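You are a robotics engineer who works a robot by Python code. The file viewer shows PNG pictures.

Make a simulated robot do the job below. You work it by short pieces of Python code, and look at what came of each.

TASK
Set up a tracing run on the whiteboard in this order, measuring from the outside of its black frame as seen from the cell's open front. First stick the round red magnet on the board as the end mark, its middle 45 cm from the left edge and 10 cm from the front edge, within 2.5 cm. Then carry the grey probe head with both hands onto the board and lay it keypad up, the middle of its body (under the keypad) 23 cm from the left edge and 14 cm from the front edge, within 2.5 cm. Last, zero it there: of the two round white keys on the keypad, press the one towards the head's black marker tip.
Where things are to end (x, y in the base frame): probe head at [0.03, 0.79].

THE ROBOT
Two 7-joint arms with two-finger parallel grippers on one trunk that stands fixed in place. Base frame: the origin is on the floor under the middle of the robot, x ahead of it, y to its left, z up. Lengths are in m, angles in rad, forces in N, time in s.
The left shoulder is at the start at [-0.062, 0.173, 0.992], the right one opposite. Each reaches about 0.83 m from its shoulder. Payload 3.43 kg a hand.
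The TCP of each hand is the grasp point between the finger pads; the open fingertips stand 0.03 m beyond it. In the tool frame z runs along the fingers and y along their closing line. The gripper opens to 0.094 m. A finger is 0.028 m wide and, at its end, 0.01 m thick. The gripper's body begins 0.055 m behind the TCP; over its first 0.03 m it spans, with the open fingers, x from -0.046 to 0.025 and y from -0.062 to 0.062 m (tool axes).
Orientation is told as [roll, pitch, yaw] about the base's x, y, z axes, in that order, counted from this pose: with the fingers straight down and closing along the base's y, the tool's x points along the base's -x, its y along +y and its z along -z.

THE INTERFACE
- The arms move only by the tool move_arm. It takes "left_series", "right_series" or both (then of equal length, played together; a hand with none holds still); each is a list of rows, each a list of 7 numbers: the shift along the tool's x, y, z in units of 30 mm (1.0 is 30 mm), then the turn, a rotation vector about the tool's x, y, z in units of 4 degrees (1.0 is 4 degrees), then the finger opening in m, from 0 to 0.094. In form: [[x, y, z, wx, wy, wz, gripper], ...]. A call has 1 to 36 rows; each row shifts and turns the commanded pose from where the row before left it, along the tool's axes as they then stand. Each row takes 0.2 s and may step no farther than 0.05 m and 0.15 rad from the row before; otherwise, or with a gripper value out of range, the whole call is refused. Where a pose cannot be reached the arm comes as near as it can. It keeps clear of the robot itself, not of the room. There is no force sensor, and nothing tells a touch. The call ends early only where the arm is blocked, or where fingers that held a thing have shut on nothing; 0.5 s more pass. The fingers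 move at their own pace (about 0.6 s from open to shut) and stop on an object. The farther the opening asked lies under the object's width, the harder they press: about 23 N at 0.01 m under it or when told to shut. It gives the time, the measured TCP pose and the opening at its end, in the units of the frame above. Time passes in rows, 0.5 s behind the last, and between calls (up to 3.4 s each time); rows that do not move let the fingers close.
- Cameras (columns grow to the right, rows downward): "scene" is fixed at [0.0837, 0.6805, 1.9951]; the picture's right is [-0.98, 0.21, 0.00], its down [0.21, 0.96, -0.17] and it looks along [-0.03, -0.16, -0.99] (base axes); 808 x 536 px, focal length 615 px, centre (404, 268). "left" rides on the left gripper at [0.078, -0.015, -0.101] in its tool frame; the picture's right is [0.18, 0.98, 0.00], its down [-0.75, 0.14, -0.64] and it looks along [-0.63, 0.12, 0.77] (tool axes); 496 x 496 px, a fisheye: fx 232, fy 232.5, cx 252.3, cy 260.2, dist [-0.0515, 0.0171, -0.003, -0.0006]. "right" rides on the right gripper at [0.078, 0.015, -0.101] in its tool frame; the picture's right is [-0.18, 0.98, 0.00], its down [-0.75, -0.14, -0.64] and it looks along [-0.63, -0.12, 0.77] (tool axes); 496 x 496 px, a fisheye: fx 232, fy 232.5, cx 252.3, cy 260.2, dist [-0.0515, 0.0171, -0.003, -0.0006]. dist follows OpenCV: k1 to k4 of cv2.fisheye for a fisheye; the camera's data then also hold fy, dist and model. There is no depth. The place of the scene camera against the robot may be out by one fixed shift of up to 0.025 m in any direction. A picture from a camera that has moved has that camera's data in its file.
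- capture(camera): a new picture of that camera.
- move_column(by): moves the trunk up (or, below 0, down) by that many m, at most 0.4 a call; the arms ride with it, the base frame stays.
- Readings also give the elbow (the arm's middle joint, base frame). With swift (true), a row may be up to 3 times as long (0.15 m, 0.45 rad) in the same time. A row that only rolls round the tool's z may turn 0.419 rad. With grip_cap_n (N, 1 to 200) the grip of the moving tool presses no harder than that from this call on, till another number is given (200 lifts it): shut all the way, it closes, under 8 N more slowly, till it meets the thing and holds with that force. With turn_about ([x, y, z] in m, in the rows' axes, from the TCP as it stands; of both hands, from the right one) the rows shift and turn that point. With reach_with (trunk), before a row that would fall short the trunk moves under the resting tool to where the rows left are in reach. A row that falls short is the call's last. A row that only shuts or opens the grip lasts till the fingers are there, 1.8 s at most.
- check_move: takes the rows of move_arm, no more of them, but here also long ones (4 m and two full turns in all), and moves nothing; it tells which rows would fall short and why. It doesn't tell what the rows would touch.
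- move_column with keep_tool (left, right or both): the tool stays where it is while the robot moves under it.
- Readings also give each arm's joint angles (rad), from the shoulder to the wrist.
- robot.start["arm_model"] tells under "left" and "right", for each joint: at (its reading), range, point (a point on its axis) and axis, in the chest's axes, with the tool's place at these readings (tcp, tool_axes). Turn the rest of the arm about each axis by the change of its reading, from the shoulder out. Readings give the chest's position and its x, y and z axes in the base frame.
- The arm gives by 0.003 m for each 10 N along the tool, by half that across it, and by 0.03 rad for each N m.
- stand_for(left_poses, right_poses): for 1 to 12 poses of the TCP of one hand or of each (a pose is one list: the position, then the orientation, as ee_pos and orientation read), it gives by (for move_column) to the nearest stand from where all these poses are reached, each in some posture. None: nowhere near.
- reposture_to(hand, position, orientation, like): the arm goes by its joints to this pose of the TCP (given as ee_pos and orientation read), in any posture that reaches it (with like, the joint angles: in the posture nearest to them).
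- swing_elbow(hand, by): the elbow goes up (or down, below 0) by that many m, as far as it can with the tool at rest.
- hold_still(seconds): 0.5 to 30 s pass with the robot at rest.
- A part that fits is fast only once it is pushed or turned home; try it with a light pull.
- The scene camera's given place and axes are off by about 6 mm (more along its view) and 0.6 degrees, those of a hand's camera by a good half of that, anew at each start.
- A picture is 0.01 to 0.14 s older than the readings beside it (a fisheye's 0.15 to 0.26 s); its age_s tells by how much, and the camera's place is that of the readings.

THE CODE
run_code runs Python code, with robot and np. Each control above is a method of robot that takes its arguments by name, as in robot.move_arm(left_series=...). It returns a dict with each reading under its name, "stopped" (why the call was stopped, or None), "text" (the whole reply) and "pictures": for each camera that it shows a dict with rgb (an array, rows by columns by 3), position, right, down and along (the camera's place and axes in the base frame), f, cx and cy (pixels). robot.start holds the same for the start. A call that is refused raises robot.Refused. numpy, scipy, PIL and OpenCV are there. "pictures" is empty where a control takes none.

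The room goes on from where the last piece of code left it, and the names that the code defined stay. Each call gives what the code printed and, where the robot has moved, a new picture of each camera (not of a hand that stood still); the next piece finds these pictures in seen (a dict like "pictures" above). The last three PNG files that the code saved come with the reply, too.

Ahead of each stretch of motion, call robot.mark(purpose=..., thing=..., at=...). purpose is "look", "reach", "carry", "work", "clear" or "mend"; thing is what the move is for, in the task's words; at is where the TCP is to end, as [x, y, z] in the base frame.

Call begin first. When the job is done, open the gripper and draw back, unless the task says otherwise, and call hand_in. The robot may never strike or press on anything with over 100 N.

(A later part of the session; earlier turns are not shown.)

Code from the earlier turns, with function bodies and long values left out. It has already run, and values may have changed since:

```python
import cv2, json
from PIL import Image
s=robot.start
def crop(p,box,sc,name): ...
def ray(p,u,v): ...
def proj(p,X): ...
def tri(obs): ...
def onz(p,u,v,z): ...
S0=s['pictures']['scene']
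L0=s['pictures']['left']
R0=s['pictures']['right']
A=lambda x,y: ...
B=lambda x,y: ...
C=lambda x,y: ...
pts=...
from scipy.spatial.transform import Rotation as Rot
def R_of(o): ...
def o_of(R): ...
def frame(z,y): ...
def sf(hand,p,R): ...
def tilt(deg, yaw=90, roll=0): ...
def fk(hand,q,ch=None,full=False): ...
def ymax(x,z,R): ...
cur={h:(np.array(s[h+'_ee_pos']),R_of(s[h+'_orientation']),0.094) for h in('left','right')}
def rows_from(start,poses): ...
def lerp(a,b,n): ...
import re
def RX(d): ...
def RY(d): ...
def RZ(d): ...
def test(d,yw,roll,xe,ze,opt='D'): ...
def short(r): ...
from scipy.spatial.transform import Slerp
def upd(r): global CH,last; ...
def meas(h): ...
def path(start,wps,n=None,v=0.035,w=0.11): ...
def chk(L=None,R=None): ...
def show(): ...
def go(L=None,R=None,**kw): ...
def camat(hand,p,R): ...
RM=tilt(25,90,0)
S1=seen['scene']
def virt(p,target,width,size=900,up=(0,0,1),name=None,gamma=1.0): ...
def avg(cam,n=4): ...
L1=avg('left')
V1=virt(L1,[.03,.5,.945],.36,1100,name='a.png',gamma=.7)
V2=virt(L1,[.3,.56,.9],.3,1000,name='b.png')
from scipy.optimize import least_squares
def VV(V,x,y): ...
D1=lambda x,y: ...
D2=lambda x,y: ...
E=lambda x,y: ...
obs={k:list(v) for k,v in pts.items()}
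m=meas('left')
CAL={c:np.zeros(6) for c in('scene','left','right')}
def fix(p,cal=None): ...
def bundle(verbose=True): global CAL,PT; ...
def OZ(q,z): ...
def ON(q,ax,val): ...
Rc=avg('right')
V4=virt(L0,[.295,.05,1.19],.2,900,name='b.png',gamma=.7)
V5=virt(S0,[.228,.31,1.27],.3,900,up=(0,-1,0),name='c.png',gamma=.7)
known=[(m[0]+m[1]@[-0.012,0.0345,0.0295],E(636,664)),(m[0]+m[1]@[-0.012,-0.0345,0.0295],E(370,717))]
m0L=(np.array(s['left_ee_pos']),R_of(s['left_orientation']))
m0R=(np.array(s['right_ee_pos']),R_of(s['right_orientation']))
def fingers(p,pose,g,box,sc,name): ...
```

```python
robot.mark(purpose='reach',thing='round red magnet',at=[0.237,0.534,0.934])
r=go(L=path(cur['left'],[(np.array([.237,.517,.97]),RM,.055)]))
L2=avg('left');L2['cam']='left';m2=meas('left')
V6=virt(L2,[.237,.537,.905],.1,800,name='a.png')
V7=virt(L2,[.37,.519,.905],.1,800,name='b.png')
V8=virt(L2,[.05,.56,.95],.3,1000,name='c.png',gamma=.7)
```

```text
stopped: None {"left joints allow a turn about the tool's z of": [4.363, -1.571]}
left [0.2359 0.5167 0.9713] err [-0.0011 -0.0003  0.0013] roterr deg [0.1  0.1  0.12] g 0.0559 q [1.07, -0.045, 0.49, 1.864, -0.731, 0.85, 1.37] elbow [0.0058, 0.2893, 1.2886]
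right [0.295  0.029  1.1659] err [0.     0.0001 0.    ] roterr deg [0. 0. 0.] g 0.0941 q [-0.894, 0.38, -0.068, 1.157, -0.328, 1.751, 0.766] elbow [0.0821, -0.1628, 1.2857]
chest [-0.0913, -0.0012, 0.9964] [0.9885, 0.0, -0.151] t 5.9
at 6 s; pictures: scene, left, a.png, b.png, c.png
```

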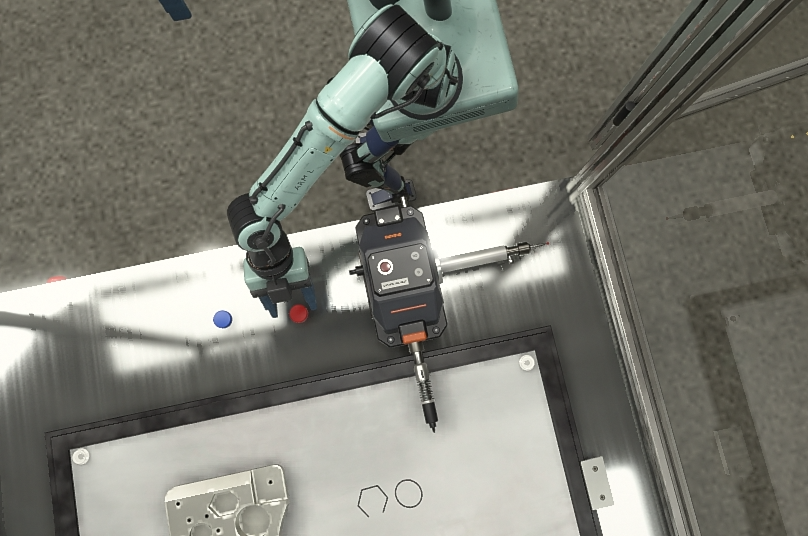

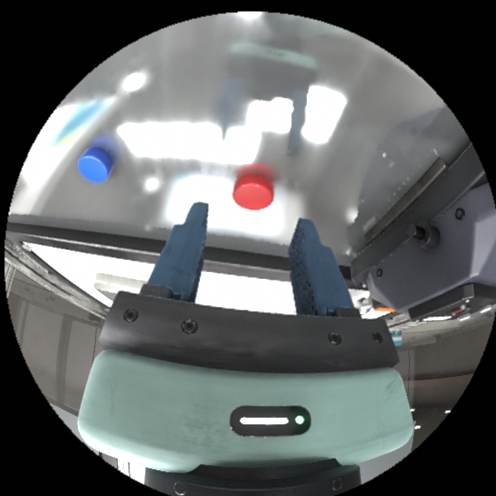

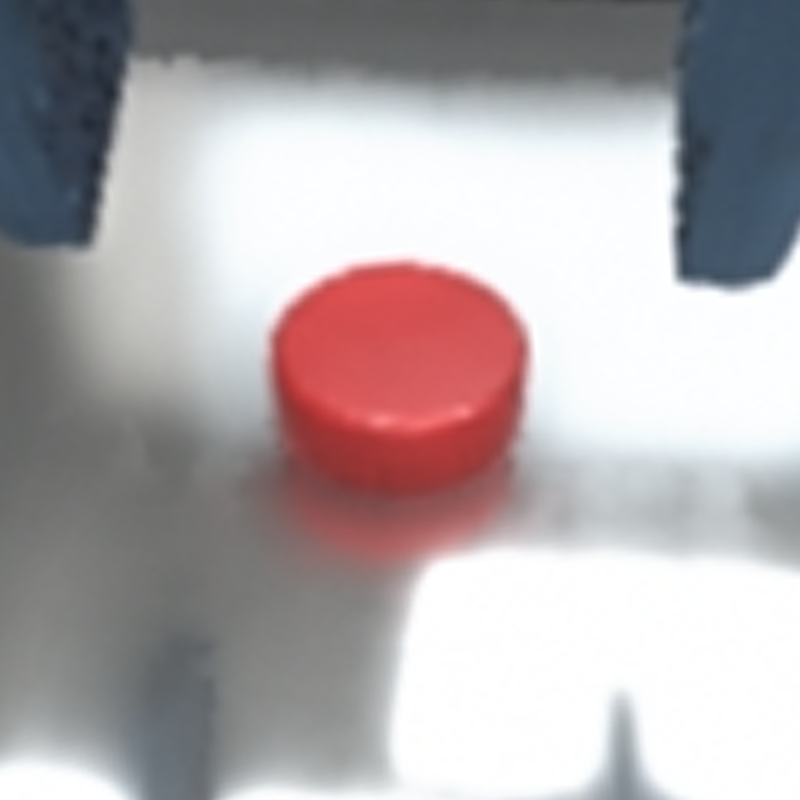

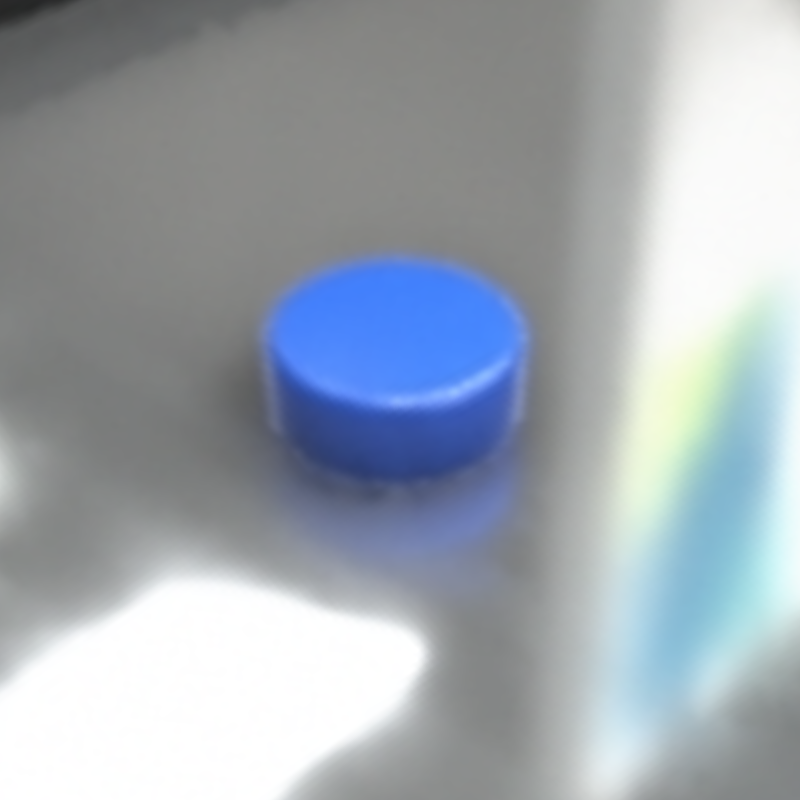

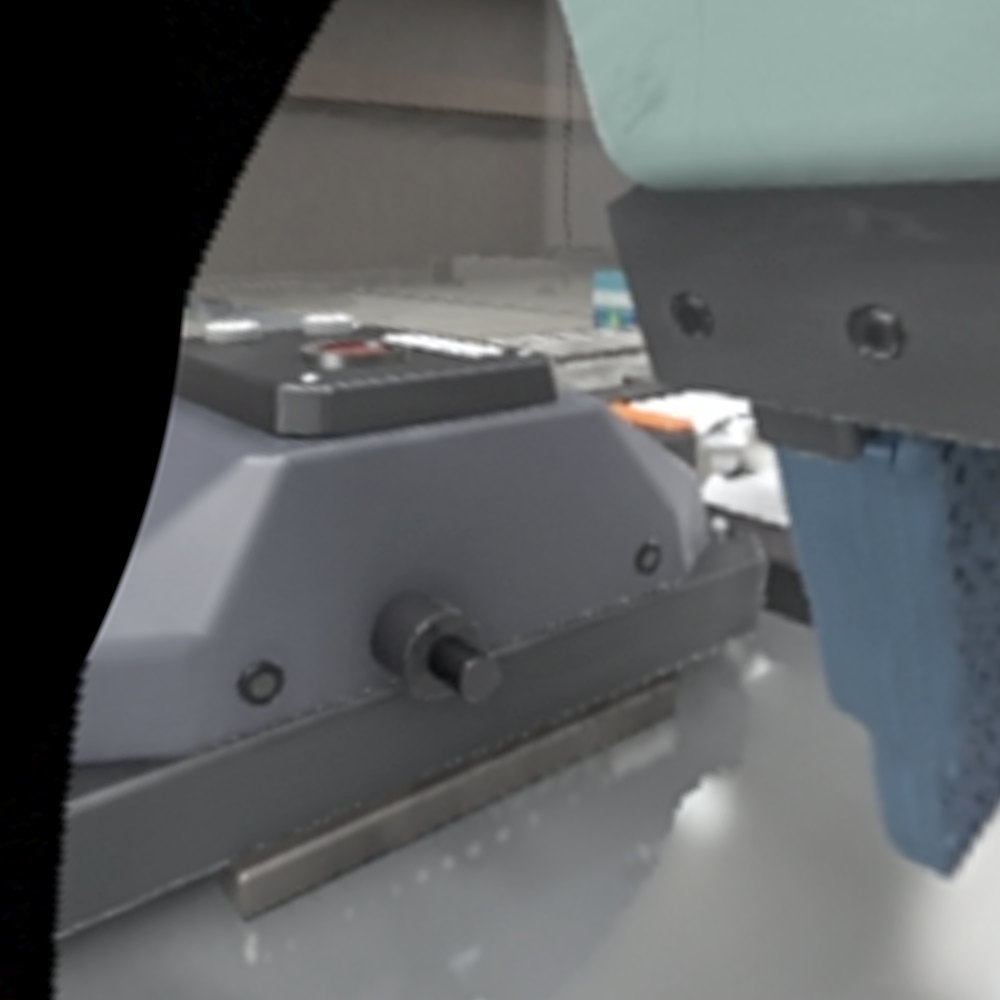

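```python
obs['redmag'].append(VV(V6,401,338));obs['bluemag'].append(VV(V7,397,326))
D8=lambda x,y:VV(V8,x,y)
for k,q in dict(keyN=(232,324),keyF=(328,317),kpNR=(310,377),kpFR=(524,352),plug=(480,678)).items(): obs[k].append(D8(*q))
obs['side1']=[D1(599,736),D8(261,682)];obs['side2']=[D1(866,587),D8(648,557)]
obs['boltC']=[A(282,679),D1(918,522),D8(719,524)]
bundle()
c=PT['redmag'];print('bottom',ON(VV(V6,400,497),1,c[1]-.0155))
for x in(.1,.103,.106): print('foot',ON(D8(246,920),0,x),ON(D8(238,872),0,x),ON(D8(678,712),0,x))
print('plate side',ON(D8(70,806),0,.1065),ON(D8(60,936),0,.1065),ON(D8(762,560),0,.1065),ON(D8(757,628),0,.1065))
print('keypad',ON(D8(318,393),0,.095),ON(D8(318,436),0,.095),ON(D8(550,360),0,.095))
print('far block',ON(D8(690,425),0,.068))
```

```text
{'scene': array([ 0.0061, -0.0099,  0.0009, -0.002 ,  0.0012,  0.    ]), 'left': array([ 0.0001, -0.0043,  0.0001, -0.0041, -0.0013,  0.0056]), 'right': array([ 0.0012, -0.0002, -0.0011,  0.0012,  0.0031, -0.0005])}
redmag [0.2373 0.537  0.9104] sd [0.0006 0.0012 0.0017] [0.2, 0.8, 0.5, 0.4]
bluemag [0.3704 0.5182 0.9113] sd [0.0011 0.0013 0.0017] [0.3, 0.6, 0.4, 0.1, 0.4]
redbtn [0.0706 0.5018 1.    ] sd [0.0009 0.0008 0.0014] [0.1, 0.3, 0.2]
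keyN [0.0186 0.4938 1.0014] sd [0.001  0.0007 0.0013] [0.3, 0.5, 0.3, 0.1]
keyF [0.0186 0.522  1.0016] sd [0.001  0.0008 0.0013] [0.2, 0.5, 0.4, 0.2]
screwA [0.0603 0.4157 0.9646] sd [0.0009 0.0007 0.0016] [0.2, 0.1, 0.2]
screwB [0.0323 0.4157 0.9646] sd [0.0009 0.0007 0.0016] [0.0, 0.0, 0.0]
boltA [0.0864 0.4035 0.937 ] sd [0.0008 0.0007 0.0018] [0.3, 0.3, 0.1]
boltB [0.0064 0.4035 0.936 ] sd [0.001  0.0008 0.0026] [0.0, 0.0]
orange [0.0469 0.6224 0.9644] sd [0.0011 0.0011 0.0024] [0.1, 0.1]
tip [0.0468 0.7827 0.9438] sd [0.0015 0.0017 0.0029] [0.0, 0.0]
plug [0.1318 0.491  0.9456] sd [0.0007 0.0007 0.0014] [1.1, 0.5, 0.3, 0.2]
logo [0.0468 0.4487 0.9758] sd [0.0009 0.0007 0.0016] [0.2, 0.3, 0.1]
circle [0.1099 0.8738 0.9116] sd [0.0016 0.0023 0.0034] [0.0, 0.1]
hex [0.1722 0.8745 0.9118] sd [0.0015 0.0024 0.0034] [0.1, 0.1]
hole [0.3298 0.8047 0.9301] sd [0.0015 0.0022 0.0032] [0.1, 0.1]
ruby [-0.2158  0.5107  0.9444] sd [0.0019 0.0013 0.0021] [0.1, 0.1]
kpNR [0.0871 0.4822 0.997 ] sd [0.0008 0.0006 0.0013] [0.3, 0.8, 0.2, 0.1]
kpFR [0.0876 0.5379 0.9975] sd [0.0008 0.0007 0.0012] [0.2, 0.4, 0.0, 0.2]
kpNL [0.0052 0.4824 0.997 ] sd [0.001  0.0008 0.0015] [0.1, 0.4, 0.3]
FL [-0.193   0.6513  0.9168] sd [0.0021 0.0015 0.0023] [0.2, 0.3]
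pin [0.0142 0.3709 0.9265] sd [0.0012 0.0008 0.002 ] [1.0, 0.4, 0.4]
FR [0.6927 0.6484 0.9196] sd [0.0034 0.0025 0.004 ] [0.0, 0.1]
side1 [0.1076 0.4583 0.9452] sd [0.0014 0.0009 0.0015] [0.3, 0.2]
side2 [0.1065 0.5638 0.945 ] sd [0.0018 0.0022 0.0018] [0.1, 0.1]
boltC [0.087  0.6173 0.9378] sd [0.001  0.001  0.0014] [0.1, 0.2, 0.1]
known [ 0.399  -0.0367]
known [0.7753 0.3652]
known [-0.6813 -0.3787]
known [-0.2128 -0.0912]
known [ 0.4178 -0.2985]
bottom [0.2387 0.5215 0.8993]
foot [0.1    0.4537 0.8883] [0.1    0.4531 0.9006] [0.1    0.5876 0.8885]
foot [0.103  0.4527 0.8911] [0.103  0.4521 0.9031] [0.103  0.5839 0.8912]
foot [0.106  0.4516 0.8938] [0.106  0.4511 0.9056] [0.106  0.5803 0.8939]
plate side [0.1065 0.424  0.9331] [0.1065 0.4192 0.909 ] [0.1065 0.6131 0.9325] [0.1065 0.6137 0.9105]
keypad [0.095  0.4798 0.9951] [0.095  0.4792 0.9867] [0.095  0.5394 0.9963]
far block [0.068  0.6234 0.965 ]
at 6 s; pictures: none, as the robot has not moved
```

```python
robot.mark(purpose='reach',thing='round red magnet',at=[0.2373,0.534,0.934])
gp=np.array([.2373,.534,.934])
ps=path(cur['left'],[(gp,RM,.048)],n=4)+[(gp,RM,.048),(gp,RM,.02)]
r=go(L=ps)
L3=avg('left');L3['cam']='left';m3=meas('left')
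V9=virt(L3,[.237,.537,.91],.1,800,name='a.png')
```

```text
stopped: None {"left joints allow a turn about the tool's z of": [4.363, -1.571]}
left [0.237  0.535  0.9343] err [-0.0003  0.001   0.0003] roterr deg [0.1 0.1 0. ] g 0.0306 q [1.077, 0.044, 0.468, 1.873, -0.827, 0.777, 1.438] elbow [0.0174, 0.3157, 1.2755]
right [0.295  0.029  1.1658] err [ 0.      0.0001 -0.0001] roterr deg [0. 0. 0.] g 0.0941 q [-0.894, 0.38, -0.068, 1.157, -0.328, 1.751, 0.766] elbow [0.0821, -0.1628, 1.2857]
chest [-0.0913, -0.0012, 0.9964] [0.9885, 0.0, -0.151] t 7.7
at 8 s; pictures: scene, left, a.png
```

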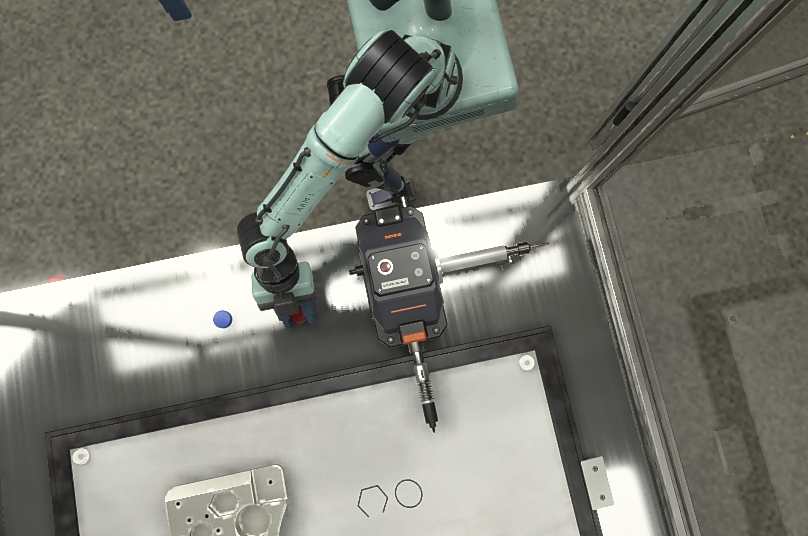

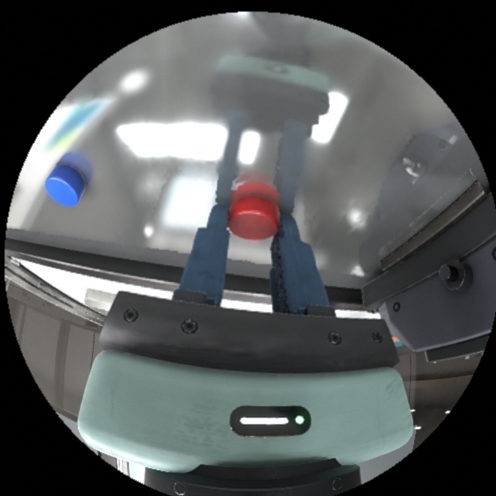

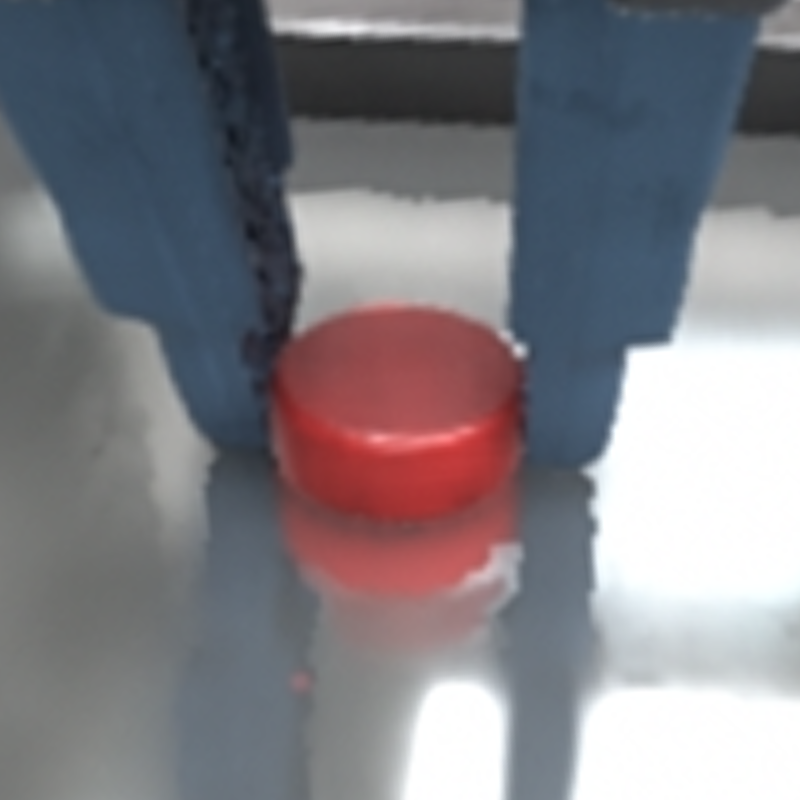

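```python
Va=virt(L3,[.237,.66,.912],.14,840,gamma=.7)
Vb=virt(L2,[.237,.66,.912],.14,840,gamma=.7)
Image.fromarray(np.hstack([Va['rgb'],Vb['rgb']])).save('a.png')
Vc=virt(L1,[.237,.66,.912],.14,840,gamma=.7)
Vd=virt(S0,[.237,.66,.912],.14,840,up=(0,1,0),gamma=.7)
Image.fromarray(np.hstack([Vc['rgb'],Vd['rgb']])).save('b.png')
for V in(Va,Vb,Vc,Vd):
    pr=V['rgb'][:,400:440].astype(float).mean((1,2));g=np.gradient(pr)
    from scipy.signal import find_peaks
    pk,_=find_peaks(abs(g),height=.8,distance=10)
    print([(int(i),round(g[i],1)) for i in pk if 150<i<700])
```

```text
[(257, np.float64(-1.5)), (274, np.float64(13.2)), (330, np.float64(-7.5)), (375, np.float64(3.9)), (392, np.float64(-10.2)), (481, np.float64(-0.8)), (496, np.float64(4.8)), (592, np.float64(4.7)), (602, np.float64(1.6))]
[(316, np.float64(-8.8)), (381, np.float64(2.9)), (402, np.float64(-7.0)), (499, np.float64(3.9)), (594, np.float64(1.9)), (609, np.float64(2.4)), (624, np.float64(1.4)), (638, np.float64(1.4)), (653, np.float64(1.0))]
[(301, np.float64(-6.9)), (414, np.float64(-2.8)), (424, np.float64(-1.8)), (504, np.float64(3.0)), (518, np.float64(0.9)), (581, np.float64(6.2)), (599, np.float64(1.7))]
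[(215, np.float64(1.3)), (233, np.float64(-10.0)), (248, np.float64(2.7)), (376, np.float64(1.0)), (388, np.float64(-5.8)), (401, np.float64(5.0)), (414, np.float64(-0.8)), (431, np.float64(1.0)), (444, np.float64(-5.0)), (456, np.float64(4.2))]
at 8 s; pictures: a.png, b.png
```

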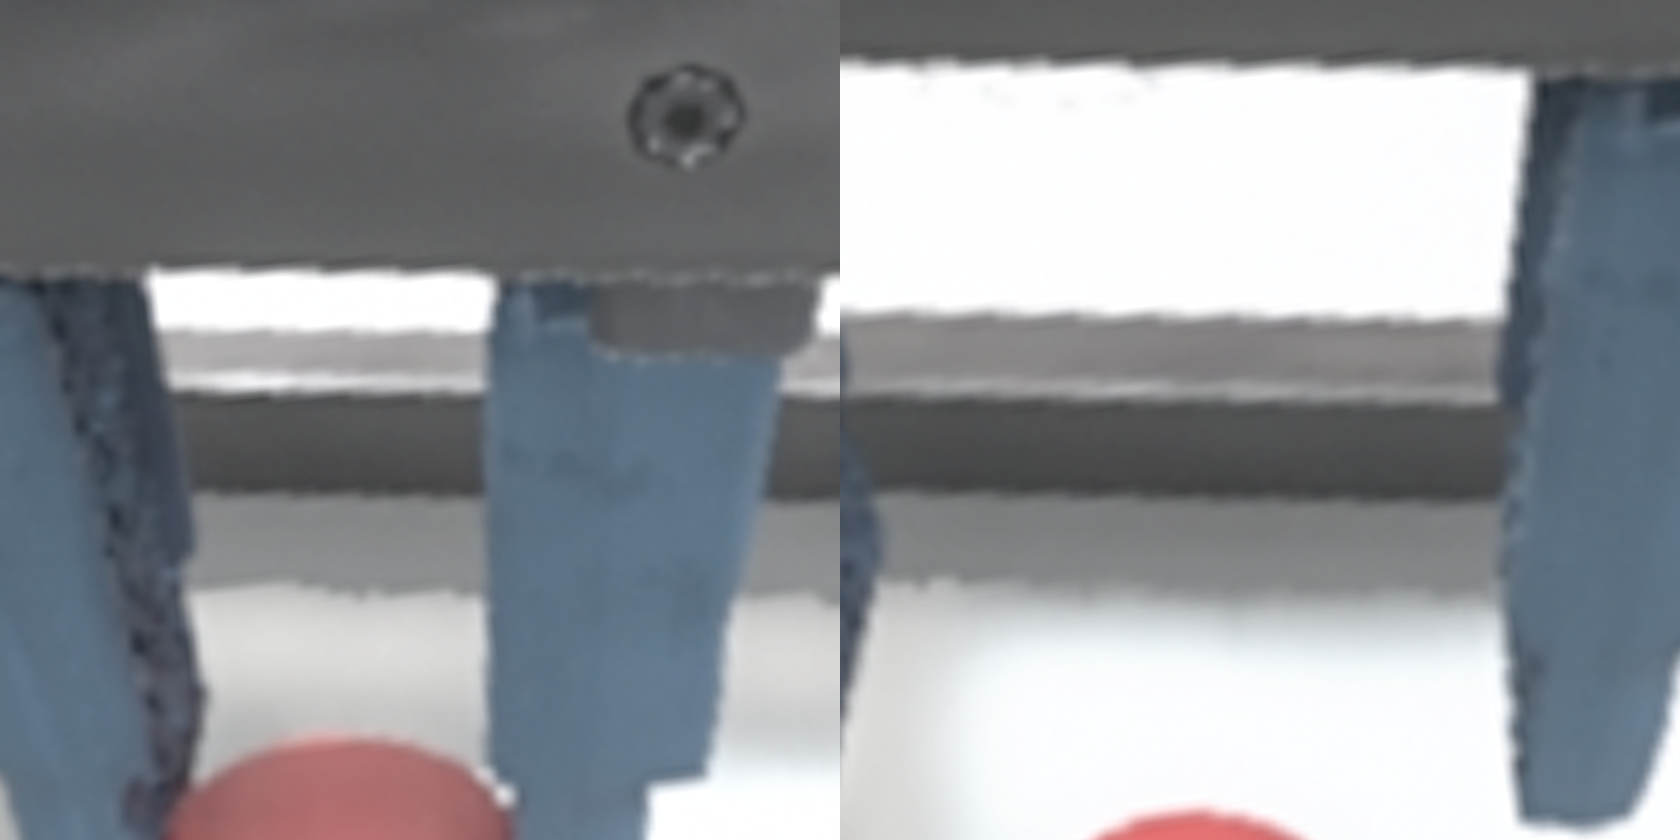

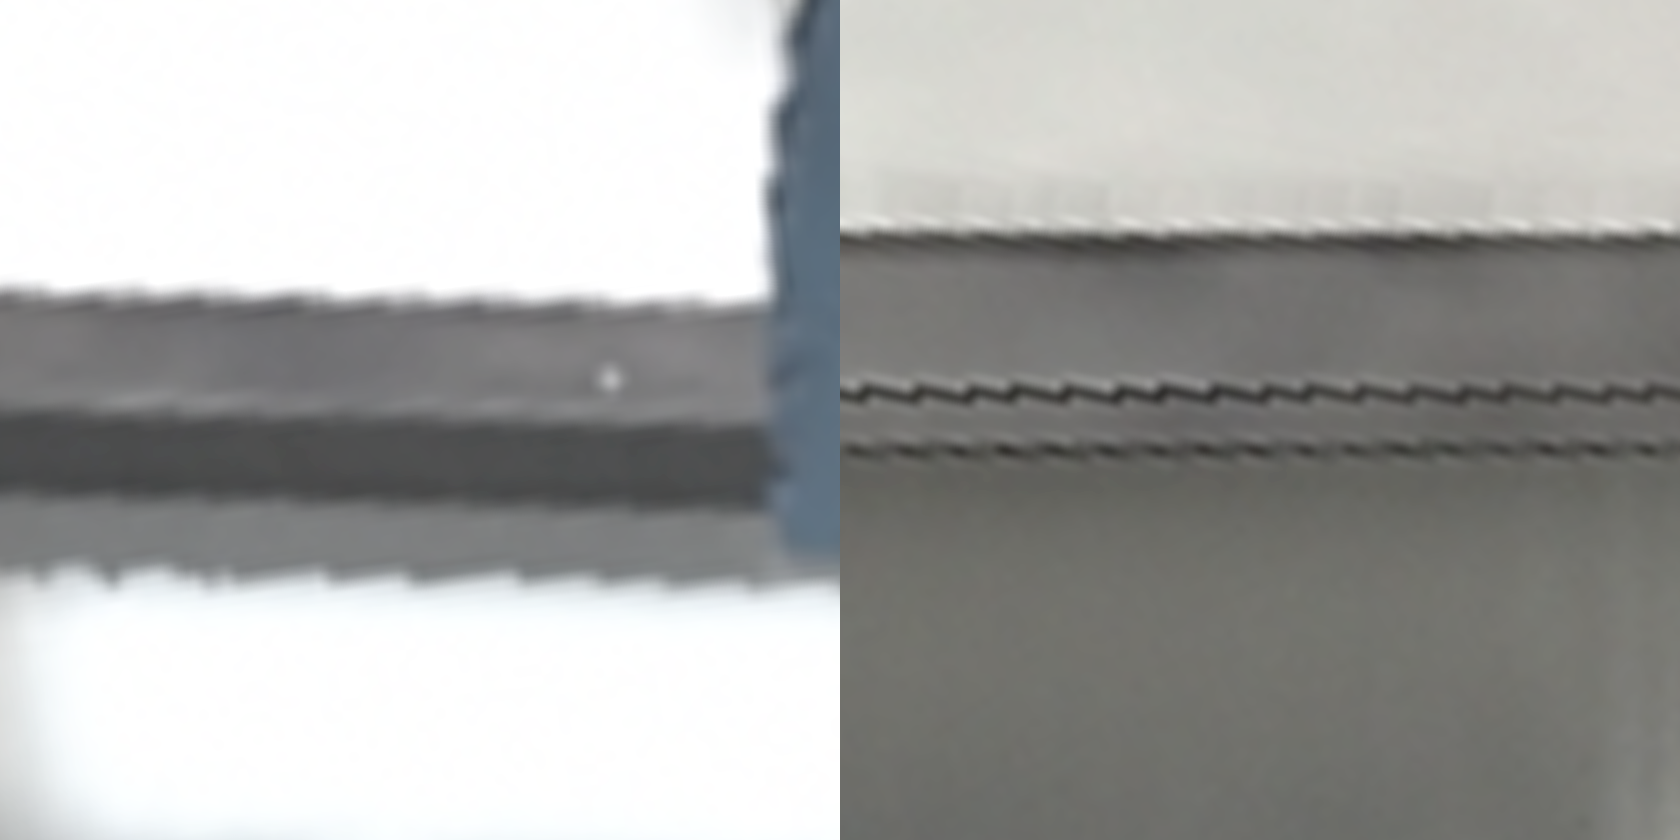

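```python
yo=OZ(VV(Vd,420,450),.917)[1];yi=OZ(VV(Vd,420,233),.917)[1];print(yo,yi)
for V,(w,t,b) in((Va,(330,392,496)),(Vb,(316,402,499)),(Vc,(301,418,504))):
    print('white',ON(VV(V,420,w),1,yi)[2],'top',ON(VV(V,420,t),1,yo)[2],'bottom',ON(VV(V,420,b),1,yo)[2])
for n,q in {'FL':C(1102,652),'FR':C(90,866),'L far':C(1163,918),'white FL':C(1069,701),'white L far':C(1156,1068),'white FR':C(139,900),'white R far':C(158,1068),'part':C(567,930),'part2':C(577,997)}.items(): print(n,OZ(q,.918))
```

```text
0.649036764548767 0.6850479715337147
white 0.9175062549706923 top 0.9168272547336687 bottom 0.899129833314956
white 0.9175011235267585 top 0.9166334877896128 bottom 0.8992602174887019
white 0.9165624242044326 top 0.9167038531604186 bottom 0.8994115600490822
FL [-0.1925  0.6517  0.918 ]
FR [0.6935 0.6485 0.918 ]
L far [-0.1877  0.88    0.918 ]
white FL [-0.154   0.6869  0.918 ]
white L far [-0.1515  0.9948  0.918 ]
white FR [0.6562 0.685  0.918 ]
white R far [0.6572 0.8223 0.918 ]
part [0.3064 0.7846 0.918 ]
part2 [0.3078 0.8394 0.918 ]
at 8 s; pictures: none, as the robot has not moved
```

```python
ep=np.array([.2553,.7475,.9518])
ps=path(cur['left'],[(gp+[0,.003,.03],RM,.02),(np.array([.246,.64,.99]),RM,.02),(ep+[0,-.003,.022],RM,.02),(ep+[0,0,.003],RM,.02)],v=.025)+[(ep,RM,.02)]
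c=chk(L=ps);print(len(ps),c);assert 'every row' in c
robot.mark(purpose='carry',thing='round red magnet',at=ep.tolist())
r=go(L=ps)
L4=avg('left');L4['cam']='left';m4=meas('left')
V9=virt(L4,[.255,.75,.928],.1,800,name='a.png')
```

```text
14 every row is in reach
stopped: None {"left joints allow a turn about the tool's z of": [3.84, -2.269]}
left [0.2566 0.7481 0.9514] err [ 0.0013  0.0006 -0.0004] roterr deg [0.1  0.1  0.12] g 0.0306 q [1.129, 0.6, 0.45, 0.791, -0.707, 1.121, 0.827] elbow [0.0647, 0.4309, 1.1448]
right [0.295  0.029  1.1658] err [ 0.      0.0001 -0.0001] roterr deg [0. 0. 0.] g 0.0941 q [-0.894, 0.38, -0.068, 1.159, -0.328, 1.751, 0.766] elbow [0.0821, -0.1628, 1.2857]
chest [-0.0912, -0.0012, 0.9966] [0.9885, 0.0, -0.1509] t 11.1
at 11 s; pictures: scene, left, a.png
```

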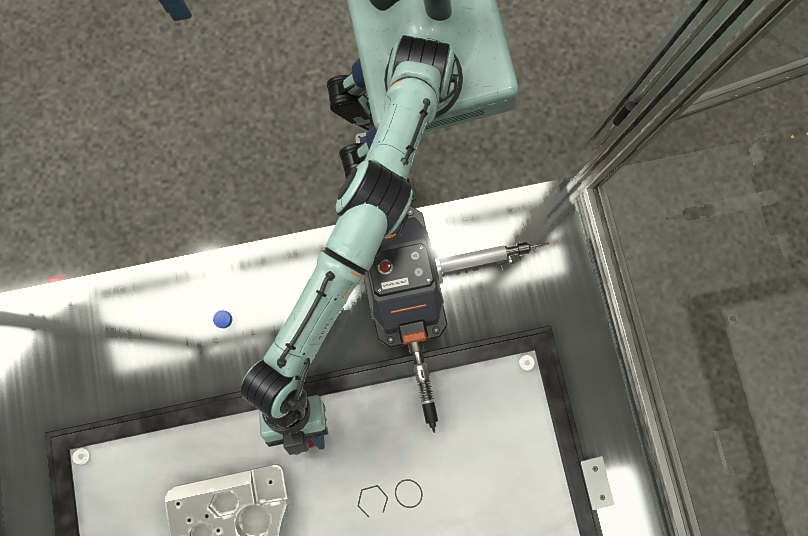

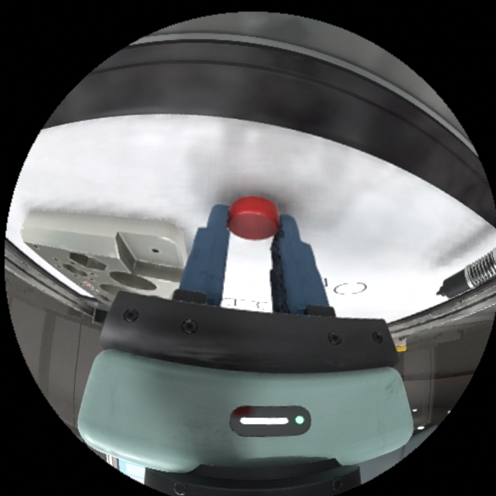

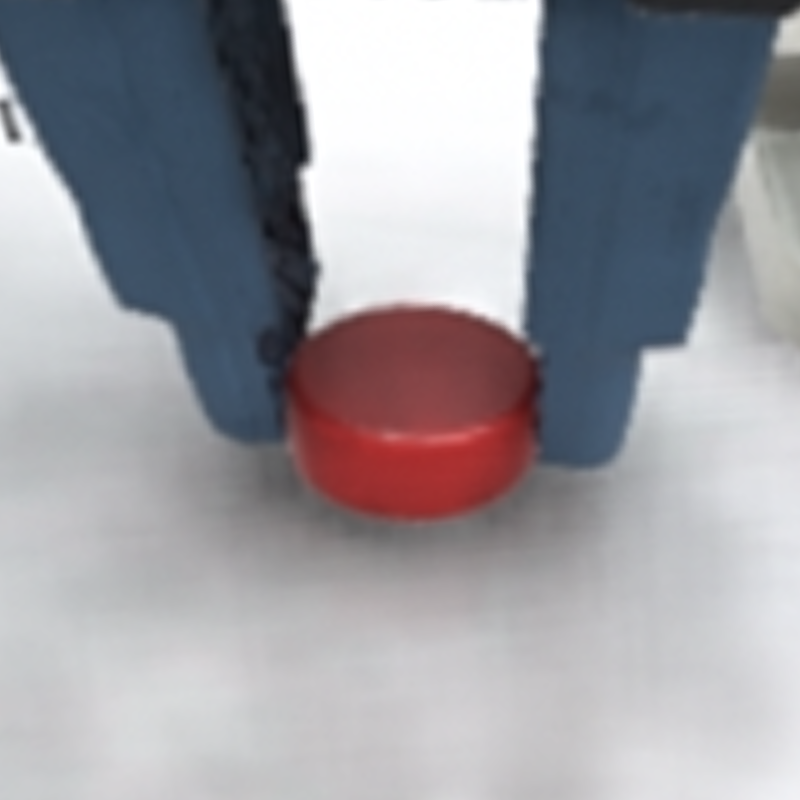

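```python
# where the box on the hand's back begins, in tool axes
def tool_on(q,pose,ax,val):
    o,d=ray(fix(q[0]),q[1],q[2]);o=pose[1].T@(o-pose[0]);d=pose[1].T@d
    return o+d*(val-o[ax])/d[ax]
print('box',[tool_on(E(*q),m,0,-.046) for q in((350,588),(471,564),(305,497),(432,472))])
print('rail',[tool_on(E(*q),m,0,-.025) for q in((222,565),(603,485))])
HC=np.array([.0467,.511,0])
def plan(thL,d,ye,xe=.033,yaw=0,lift=.035,rollL=180,sgn=1):
    RL=tilt(thL,90,rollL);RR=tilt(d,90,180)
    cx=-.014 if rollL==180 else .014
    gL=HC+[0,.104,.944]-RL@[cx,0,.03]
    gR=HC+[0,-.117+.014,0]-RR@[0,0,.03];gR[2]=.939-(RR@[-.014,0,.03])[2]
    def at(c,yw,dz):
        M=RZ(yw);return (np.array([c[0],c[1],dz])+M@(gL-HC),M@RL,.06),(np.array([c[0],c[1],dz])+M@(gR-HC),M@RR,.06)
    L=[];R=[]
    l0=cur['left'];l1=(np.array([.16,.66,1.08]),tilt(30,90,sgn*rollL/2),.06);l2=(gL+[0,0,.06],RL,.06)
    L+=lerp(l0,l1,3)+lerp(l1,l2,3)+[(gL,RL,.06)]*7
    r0=cur['right'];r1=(gR+[.1,-.02,.1],RR,.06)
    R+=lerp(r0,r1,10)+[(gR+[.01,0,.04],RR,.06),(gR+[0,0,.02],RR,.06),(gR,RR,.06)]
    seq=[at(HC,0,lift)]+[at(HC+(np.array([xe,ye-.05,0])-HC)*t,yaw*t,lift) for t in(.25,.5,.75,1)]+[at([xe,ye-.05+.005*i],yaw,lift-.012) for i in range(1,11)]
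    L+=[a for a,b in seq];R+=[b for a,b in seq]
    return L,R,gL,gR
print('rows 13 grasp, 18 yc=.73, 28 yc=.78')
for d in(55,60,65,70,75):
    L,R,gL,gR=plan(36,d,.78);print(d,gL,gR,chk(L,R))
```

```text
box [array([-0.046 , -0.0135, -0.0665]), array([-0.046 ,  0.0147, -0.0661]), array([-0.046 , -0.0132, -0.1012]), array([-0.046 ,  0.0154, -0.1007])]
rail [array([-0.025 , -0.0454, -0.0588]), array([-0.025 ,  0.0459, -0.059 ])]
rows 13 grasp, 18 yc=.73, 28 yc=.78
55 [0.0467 0.6087 0.9765] [0.0467 0.3834 0.9677] right hand would fall short: row 18, 19, 20, 21, 22, 23, 24, 25, 26, 27, 28 (row 18: the arm is stretched; short by 0.009 m and 0.0 rad)
60 [0.0467 0.6087 0.9765] [0.0467 0.382  0.9661] right hand would fall short: row 20, 21, 22, 23, 24, 25, 26, 27, 28 (row 20: the arm would meet the other arm; short by 0.005 m and 0.0 rad)
65 [0.0467 0.6087 0.9765] [0.0467 0.3808 0.9644] right hand would fall short: row 24, 25, 26, 27, 28 (row 24: the arm is stretched; short by 0.007 m and 0.0 rad)
70 [0.0467 0.6087 0.9765] [0.0467 0.3798 0.9624] left hand would fall short: row 27 (row 27: the arm would meet the other arm; short by 0.005 m and 0.0 rad; another posture of the arm reaches the last pose) | right hand would fall short: row 23, 24, 25, 26, 27, 28 (row 23: the arm would meet the other arm; short by 0.003 m and 0.0 rad)
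75 [0.0467 0.6087 0.9765] [0.0467 0.379  0.9603] right hand would fall short: row 25, 26, 27, 28 (row 25: the arm would meet the other arm; short by 0.007 m and 0.0 rad)
at 11 s; pictures: scene
```

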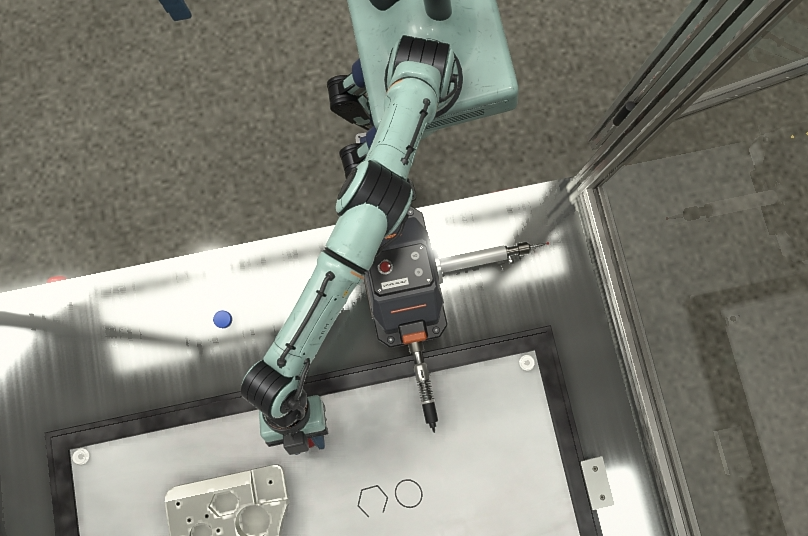

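```python
def plan(thL,d,xe=.033,yaw=0,lift=.035,zend=.021,ov=.013,sgn=1):
    RL=tilt(thL,90,180);RR=tilt(d,90,180)
    gL=HC+[0,.103,.947]-RL@[-.014,0,.03]
    gR=HC+[0,-.117+ov,0]-RR@[0,0,.03];gR[2]=.939-(RR@[-.014,0,.03])[2]
    def at(c,yw,dz):
        M=RZ(yw);return (np.array([c[0],c[1],dz])+M@(gL-HC),M@RL,.06),(np.array([c[0],c[1],dz])+M@(gR-HC),M@RR,.06)
    L=[];R=[]
    l0=cur['left'];l1=(np.array([.16,.66,1.08]),tilt(30,90,sgn*90),.06);l2=(gL+[0,0,.06],RL,.06)
    L+=lerp(l0,l1,3)+lerp(l1,l2,3)+[(gL,RL,.06)]*7
    r0=cur['right'];r1=(gR+[.1,-.02,.1],RR,.06)
    R+=lerp(r0,r1,10)+[(gR+[.01,0,.04],RR,.06),(gR+[0,0,.02],RR,.06),(gR,RR,.06)]
    seq=[at(HC,0,lift)]+[at(HC+(np.array([xe,.744,0])-HC)*t,yaw*t,lift) for t in(.2,.4,.6,.8,.92,1)]+[at([xe,.744+.002*i],yaw,zend) for i in range(1,17)]
    L+=[a for a,b in seq];R+=[b for a,b in seq]
    return L,R,gL,gR
def brief(c):
    return [(h,int(a),round(.744+.002*(int(a)-20)-float(b),4),w[-16:]) for h,a,w,b in re.findall(r'(left|right) hand would fall short: [^(]*\(row (\d+): (.*?); short by ([\d.]+) m',c)]
for th in(35,38):
  for d in(72,76,80):
    for xe,yaw in((.033,0),(.04,0),(.033,5),(.033,-4),(.033,10)):
        L,R,gL,gR=plan(th,d,xe,yaw);print(th,d,xe,yaw,brief(chk(L,R)))
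```

```text
35 72 0.033 0 [('right', 28, 0.756, 'et the other arm')]
35 72 0.04 0 [('right', 28, 0.756, 'et the other arm')]
35 72 0.033 5 [('right', 26, 0.753, 'et the other arm')]
35 72 0.033 -4 [('right', 26, 0.752, 'et the other arm')]
35 72 0.033 10 [('right', 24, 0.748, 'et the other arm')]
35 76 0.033 0 [('right', 30, 0.76, 'et the other arm')]
35 76 0.04 0 [('right', 30, 0.76, 'et the other arm')]
35 76 0.033 5 [('right', 29, 0.758, 'et the other arm')]
35 76 0.033 -4 [('right', 29, 0.758, 'et the other arm')]
35 76 0.033 10 [('right', 27, 0.755, 'et the other arm')]
35 80 0.033 0 [('left', 18, 0.727, 'et the other arm')]
35 80 0.04 0 [('right', 28, 0.757, 'et the other arm')]
35 80 0.033 5 [('right', 32, 0.764, 'et the other arm')]
35 80 0.033 -4 [('left', 16, 0.724, 'et the other arm'), ('right', 16, 0.694, 'et the other arm')]
35 80 0.033 10 [('right', 29, 0.759, 'et the other arm')]
38 72 0.033 0 [('right', 28, 0.756, 'et the other arm')]
38 72 0.04 0 [('right', 28, 0.756, 'et the other arm')]
38 72 0.033 5 [('right', 26, 0.753, 'et the other arm')]
38 72 0.033 -4 [('right', 26, 0.752, 'et the other arm')]
38 72 0.033 10 [('right', 24, 0.748, 'et the other arm')]
38 76 0.033 0 [('right', 30, 0.76, 'et the other arm')]
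38 76 0.04 0 [('right', 30, 0.76, 'et the other arm')]
38 76 0.033 5 [('right', 29, 0.758, 'et the other arm')]
38 76 0.033 -4 [('right', 29, 0.758, 'et the other arm')]
38 76 0.033 10 [('right', 27, 0.755, 'et the other arm')]
38 80 0.033 0 [('right', 29, 0.758, 'et the other arm')]
38 80 0.04 0 []
38 80 0.033 5 [('right', 35, 0.77, 'arm is stretched')]
38 80 0.033 -4 [('left', 17, 0.694, 'et the other arm'), ('right', 16, 0.694, 'et the other arm')]
38 80 0.033 10 [('right', 29, 0.759, 'et the other arm')]
at 11 s; pictures: scene
```

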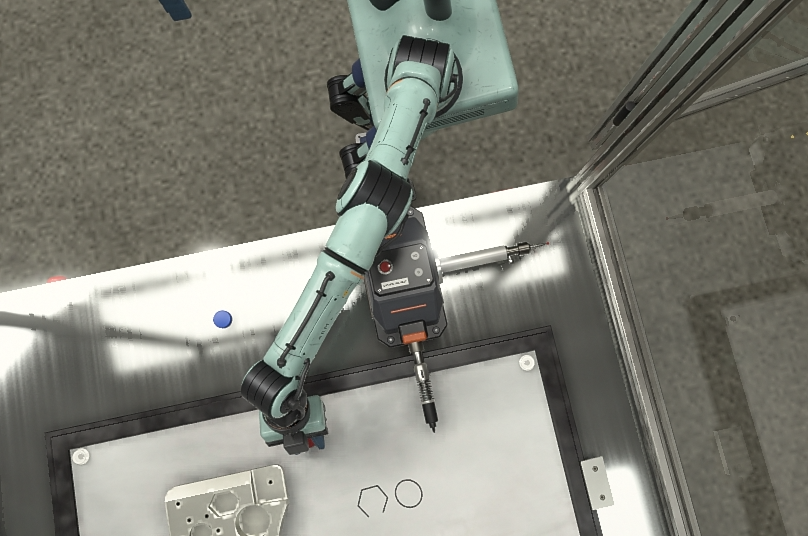

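```python
up=ep+[-.004,-.016,.04]
robot.mark(purpose='clear',thing='round red magnet',at=up.tolist())
r=go(L=[(ep,RM,.05)]+path((ep,RM,.05),[(up,RM,.055)],n=3))
TH,DR=37.5,80
RL=tilt(TH,90,180);RR=tilt(DR,90,180)
gL=HC+[0,.103,.948]-RL@[-.014,0,.03]
gR=HC+[0,-.117+.013,0]-RR@[0,0,.03];gR[2]=.940-(RR@[-.014,0,.03])[2]
print(gL,gR)
pL=path(cur['left'],[(np.array([.16,.67,1.06]),tilt(30,90,90),.06),(gL+[0,.004,.05],RL,.066)],n=28)
pR=path(cur['right'],[(gR+[.11,-.06,.11],Slerp([0,1],Rot.from_matrix([cur['right'][1],RR]))(.72).as_matrix(),.075),(gR+[.008,-.003,.045],RR,.066)],n=28)
for h,p in(('left',pL),('right',pR)):
    a=np.array(rows_from(cur[h],p));print(np.linalg.norm(a[:,:3],axis=1).max()*.03,np.radians(np.linalg.norm(a[:,3:6],axis=1).max()*4))
print(chk(pL+lerp(pL[-1],(gL,RL,.066),4),pR+lerp(pR[-1],(gR,RR,.066),4)))
```

```text
stopped: None {"left joints allow a turn about the tool's z of": [3.84, -2.269]}
left [0.251  0.7315 0.9908] err [-0.0003  0.     -0.001 ] roterr deg [0.1 0.1 0. ] g 0.0535 q [1.136, 0.504, 0.454, 0.84, -0.674, 1.166, 0.822] elbow [0.0578, 0.4167, 1.1718]
right [0.295  0.029  1.1658] err [ 0.      0.0001 -0.0001] roterr deg [0. 0. 0.] g 0.0941 q [-0.894, 0.38, -0.068, 1.159, -0.328, 1.751, 0.766] elbow [0.0821, -0.1628, 1.2857]
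chest [-0.0913, -0.0012, 0.9966] [0.9886, 0.0, -0.1509] t 12.7
[0.0467 0.6068 0.9803] [0.0467 0.3775 0.959 ]
0.01162116519668602 0.12106818800192212
0.0205677847567515 0.07679354093169245
every row is in reach
at 13 s; pictures: scene, left
```

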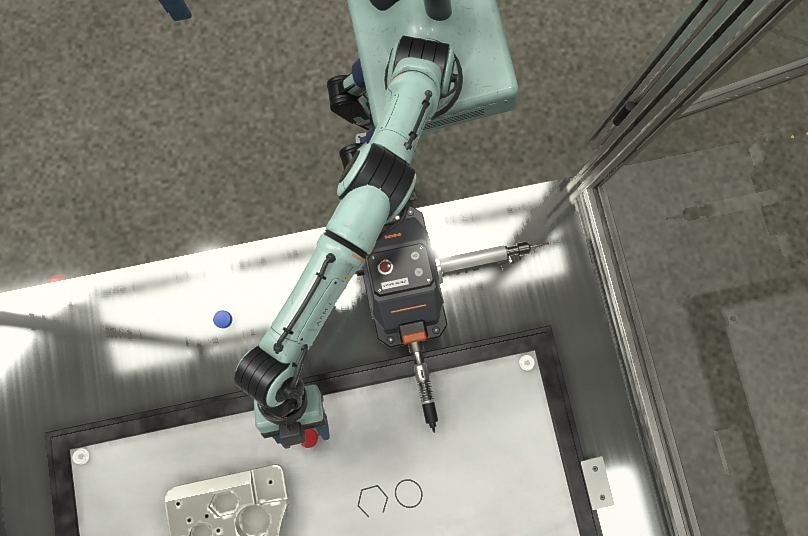

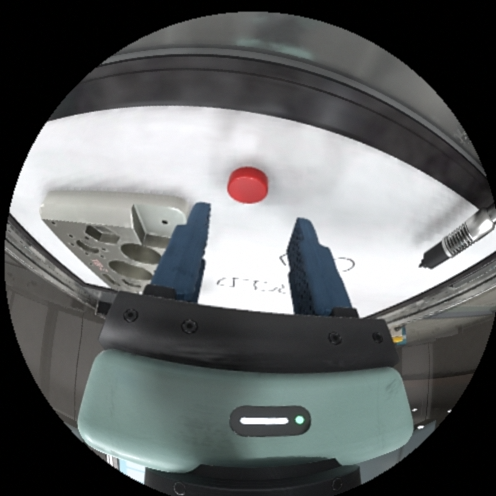

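```python
L5=avg('left');L5['cam']='left'
def boxpts(lo,hi,st=.004):
    g=[np.linspace(a,b,max(2,int((b-a)/st)+1)) for a,b in zip(lo,hi)]
    return np.array(np.meshgrid(*g)).reshape(3,-1).T
def handpts(h,g):
    cy=-.015 if h=='left' else .015
    return dict(fing=np.r_[boxpts([-.014,g/2,-.055],[.014,g/2+.01,.03]),boxpts([-.014,-g/2-.01,-.055],[.014,-g/2,.03])],
      body=np.r_[boxpts([-.025,-.062,-.11],[.025,.062,-.055]),boxpts([-.046,-.016,-.102],[-.025,.016,-.066]),boxpts([-.045,-.045,-.25],[.045,.045,-.11],.01)],
      cam=boxpts([.06,cy-.018,-.13],[.105,cy+.018,-.088],.008))
def dbox(P,lo,hi): return np.linalg.norm(np.maximum(0,np.maximum(np.array(lo)-P,P-np.array(hi))),axis=1)
def dhead(P,c=None,keys=False):
    P=P-(HC if c is None else c)
    dk=np.minimum(dbox(P,[-.037,-.026,.99],[-.019,.02,1.002]),dbox(P,[.01,-.023,.99],[.038,.005,1.001]))
    if keys: return dk
    d=[dk,dbox(P,[-.06,-.117,.91],[.06,.117,.934]),dbox(P,[-.022,-.117,.93],[.022,.117,.9645]),dbox(P,[-.05,-.037,.98],[.05,.037,.9965]),dbox(P,[-.265,-.013,.93],[0,.013,.958]),dbox(P,[-.012,0,.93],[.012,.275,.957])]
    for t in np.linspace(0,1,12): d.append(dbox(P,[-.06,-.097+.052*t,.93],[.06,.097-.052*t,.95+.037*t]))
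    return np.min(d,0)
def clear(h,ps,c=None,keys=False):
    out={}
    for p,R,g in ps:
        for k,P in handpts(h,g).items(): out[k]=min(out.get(k,9),round(float(dhead(p+P@R.T,c,keys).min()),4))
    return out
print(clear('left',pL),clear('right',pR))
print(clear('left',[(gL,RL,.06)]),clear('left',[(gL,RL,.06)],keys=True),clear('right',[(gR,RR,.06)]))
assert min(clear('left',pL).values())>.015 and min(clear('right',pR).values())>.015
robot.mark(purpose='reach',thing='grey probe head',at=gL.tolist())
r=go(pL,pR)
L6=avg('left');L6['cam']='left';R6=avg('right');R6['cam']='right'
```

```text
{'fing': 0.0353, 'body': 0.0529, 'cam': 0.0995} {'fing': 0.0207, 'body': 0.0818, 'cam': 0.1488}
{'fing': 0.0037, 'body': 0.004, 'cam': 0.1045} {'fing': 0.034, 'body': 0.004, 'cam': 0.1098} {'fing': 0.006, 'body': 0.0703, 'cam': 0.1156}
stopped: None {"left joints allow a turn about the tool's z of": [1.047, -2.967], "right joints allow a turn about the tool's z of": [2.269, -5.236]}
left [0.0475 0.6105 1.0306] err [ 0.0008 -0.0003  0.0003] roterr deg [-0.14  0.05 -0.21] g 0.0656 q [1.344, -0.316, 0.079, 2.032, -0.288, 0.438, -2.609] elbow [-0.0263, 0.2233, 1.3089]
right [0.0559 0.3748 1.0029] err [ 0.0012  0.0003 -0.0011] roterr deg [ 0.27  0.07 -0.19] g 0.0648 q [-0.295, 1.503, 1.332, 2.108, 0.415, -0.845, 1.267] elbow [0.2438, -0.0581, 1.0018]
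chest [-0.0913, -0.0012, 0.9964] [0.9885, 0.0, -0.1511] t 19.1
at 19 s; pictures: scene, right, left
```

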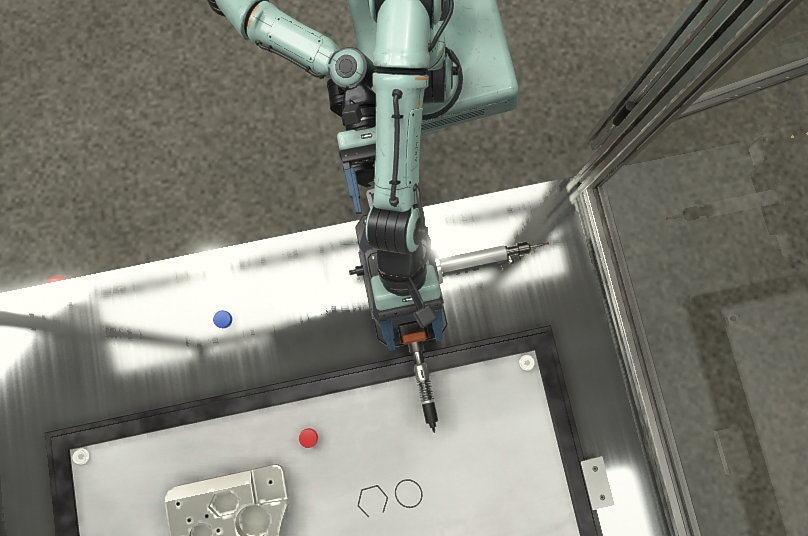

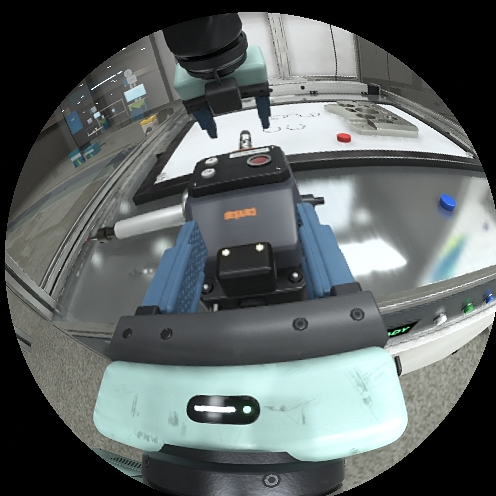

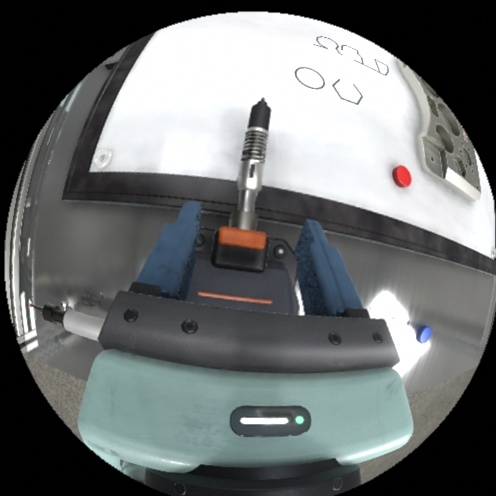

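```python
S6=avg('scene');S6['cam']='scene'
mL6=meas('left');mR6=meas('right')
def cropg(p,box,sc,name,gamma=.7):
    im=np.array(Image.fromarray(p['rgb']).crop(box).resize(((box[2]-box[0])*sc,(box[3]-box[1])*sc),Image.BICUBIC))
    Image.fromarray((255*(im/255.)**gamma).astype(np.uint8)).save(name)
    return lambda x,y:(p,box[0]+(x+.5)/sc-.5,box[1]+(y+.5)/sc-.5)
F1=cropg(R6,(70,70,370,320),5,'a.png')
F2=cropg(L6,(20,50,450,350),4,'b.png')
for k in('screwA','screwB','keyN','keyF','redbtn','boltA','boltB','FL','ruby','bluemag'): print(k,(proj(fix(R6),PT[k])[0]-[70,70]+.5)*5-.5)
for k in('boltC','tip','FL','ruby','bluemag','circle','hex','hole','orange'): print(k,(proj(fix(L6),PT[k])[0]-[20,50]+.5)*4-.5)
```

```text
screwA [964.2513 895.5677]
screwB [794.9042 921.4369]
keyN [699.5146 517.2829]
keyF [714.322  458.6824]
redbtn [957.8411 456.3223]
boltA [1141.9361 1033.8965]
boltB [ 695.9948 1097.3648]
FL [312.5955 650.0808]
ruby [ 87.4126 862.5441]
bluemag [1893.4423  652.2816]
boltC [1057.445   816.2652]
tip [985.4288 204.9332]
FL [179.7208 598.2881]
ruby [  62.3335 1025.1129]
bluemag [1622.3746 1145.3755]
circle [1171.2713  120.1932]
hex [1324.0418  172.5564]
hole [1660.153   446.6712]
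orange [907.0722 769.4115]
at 19 s; pictures: a.png, b.png
```

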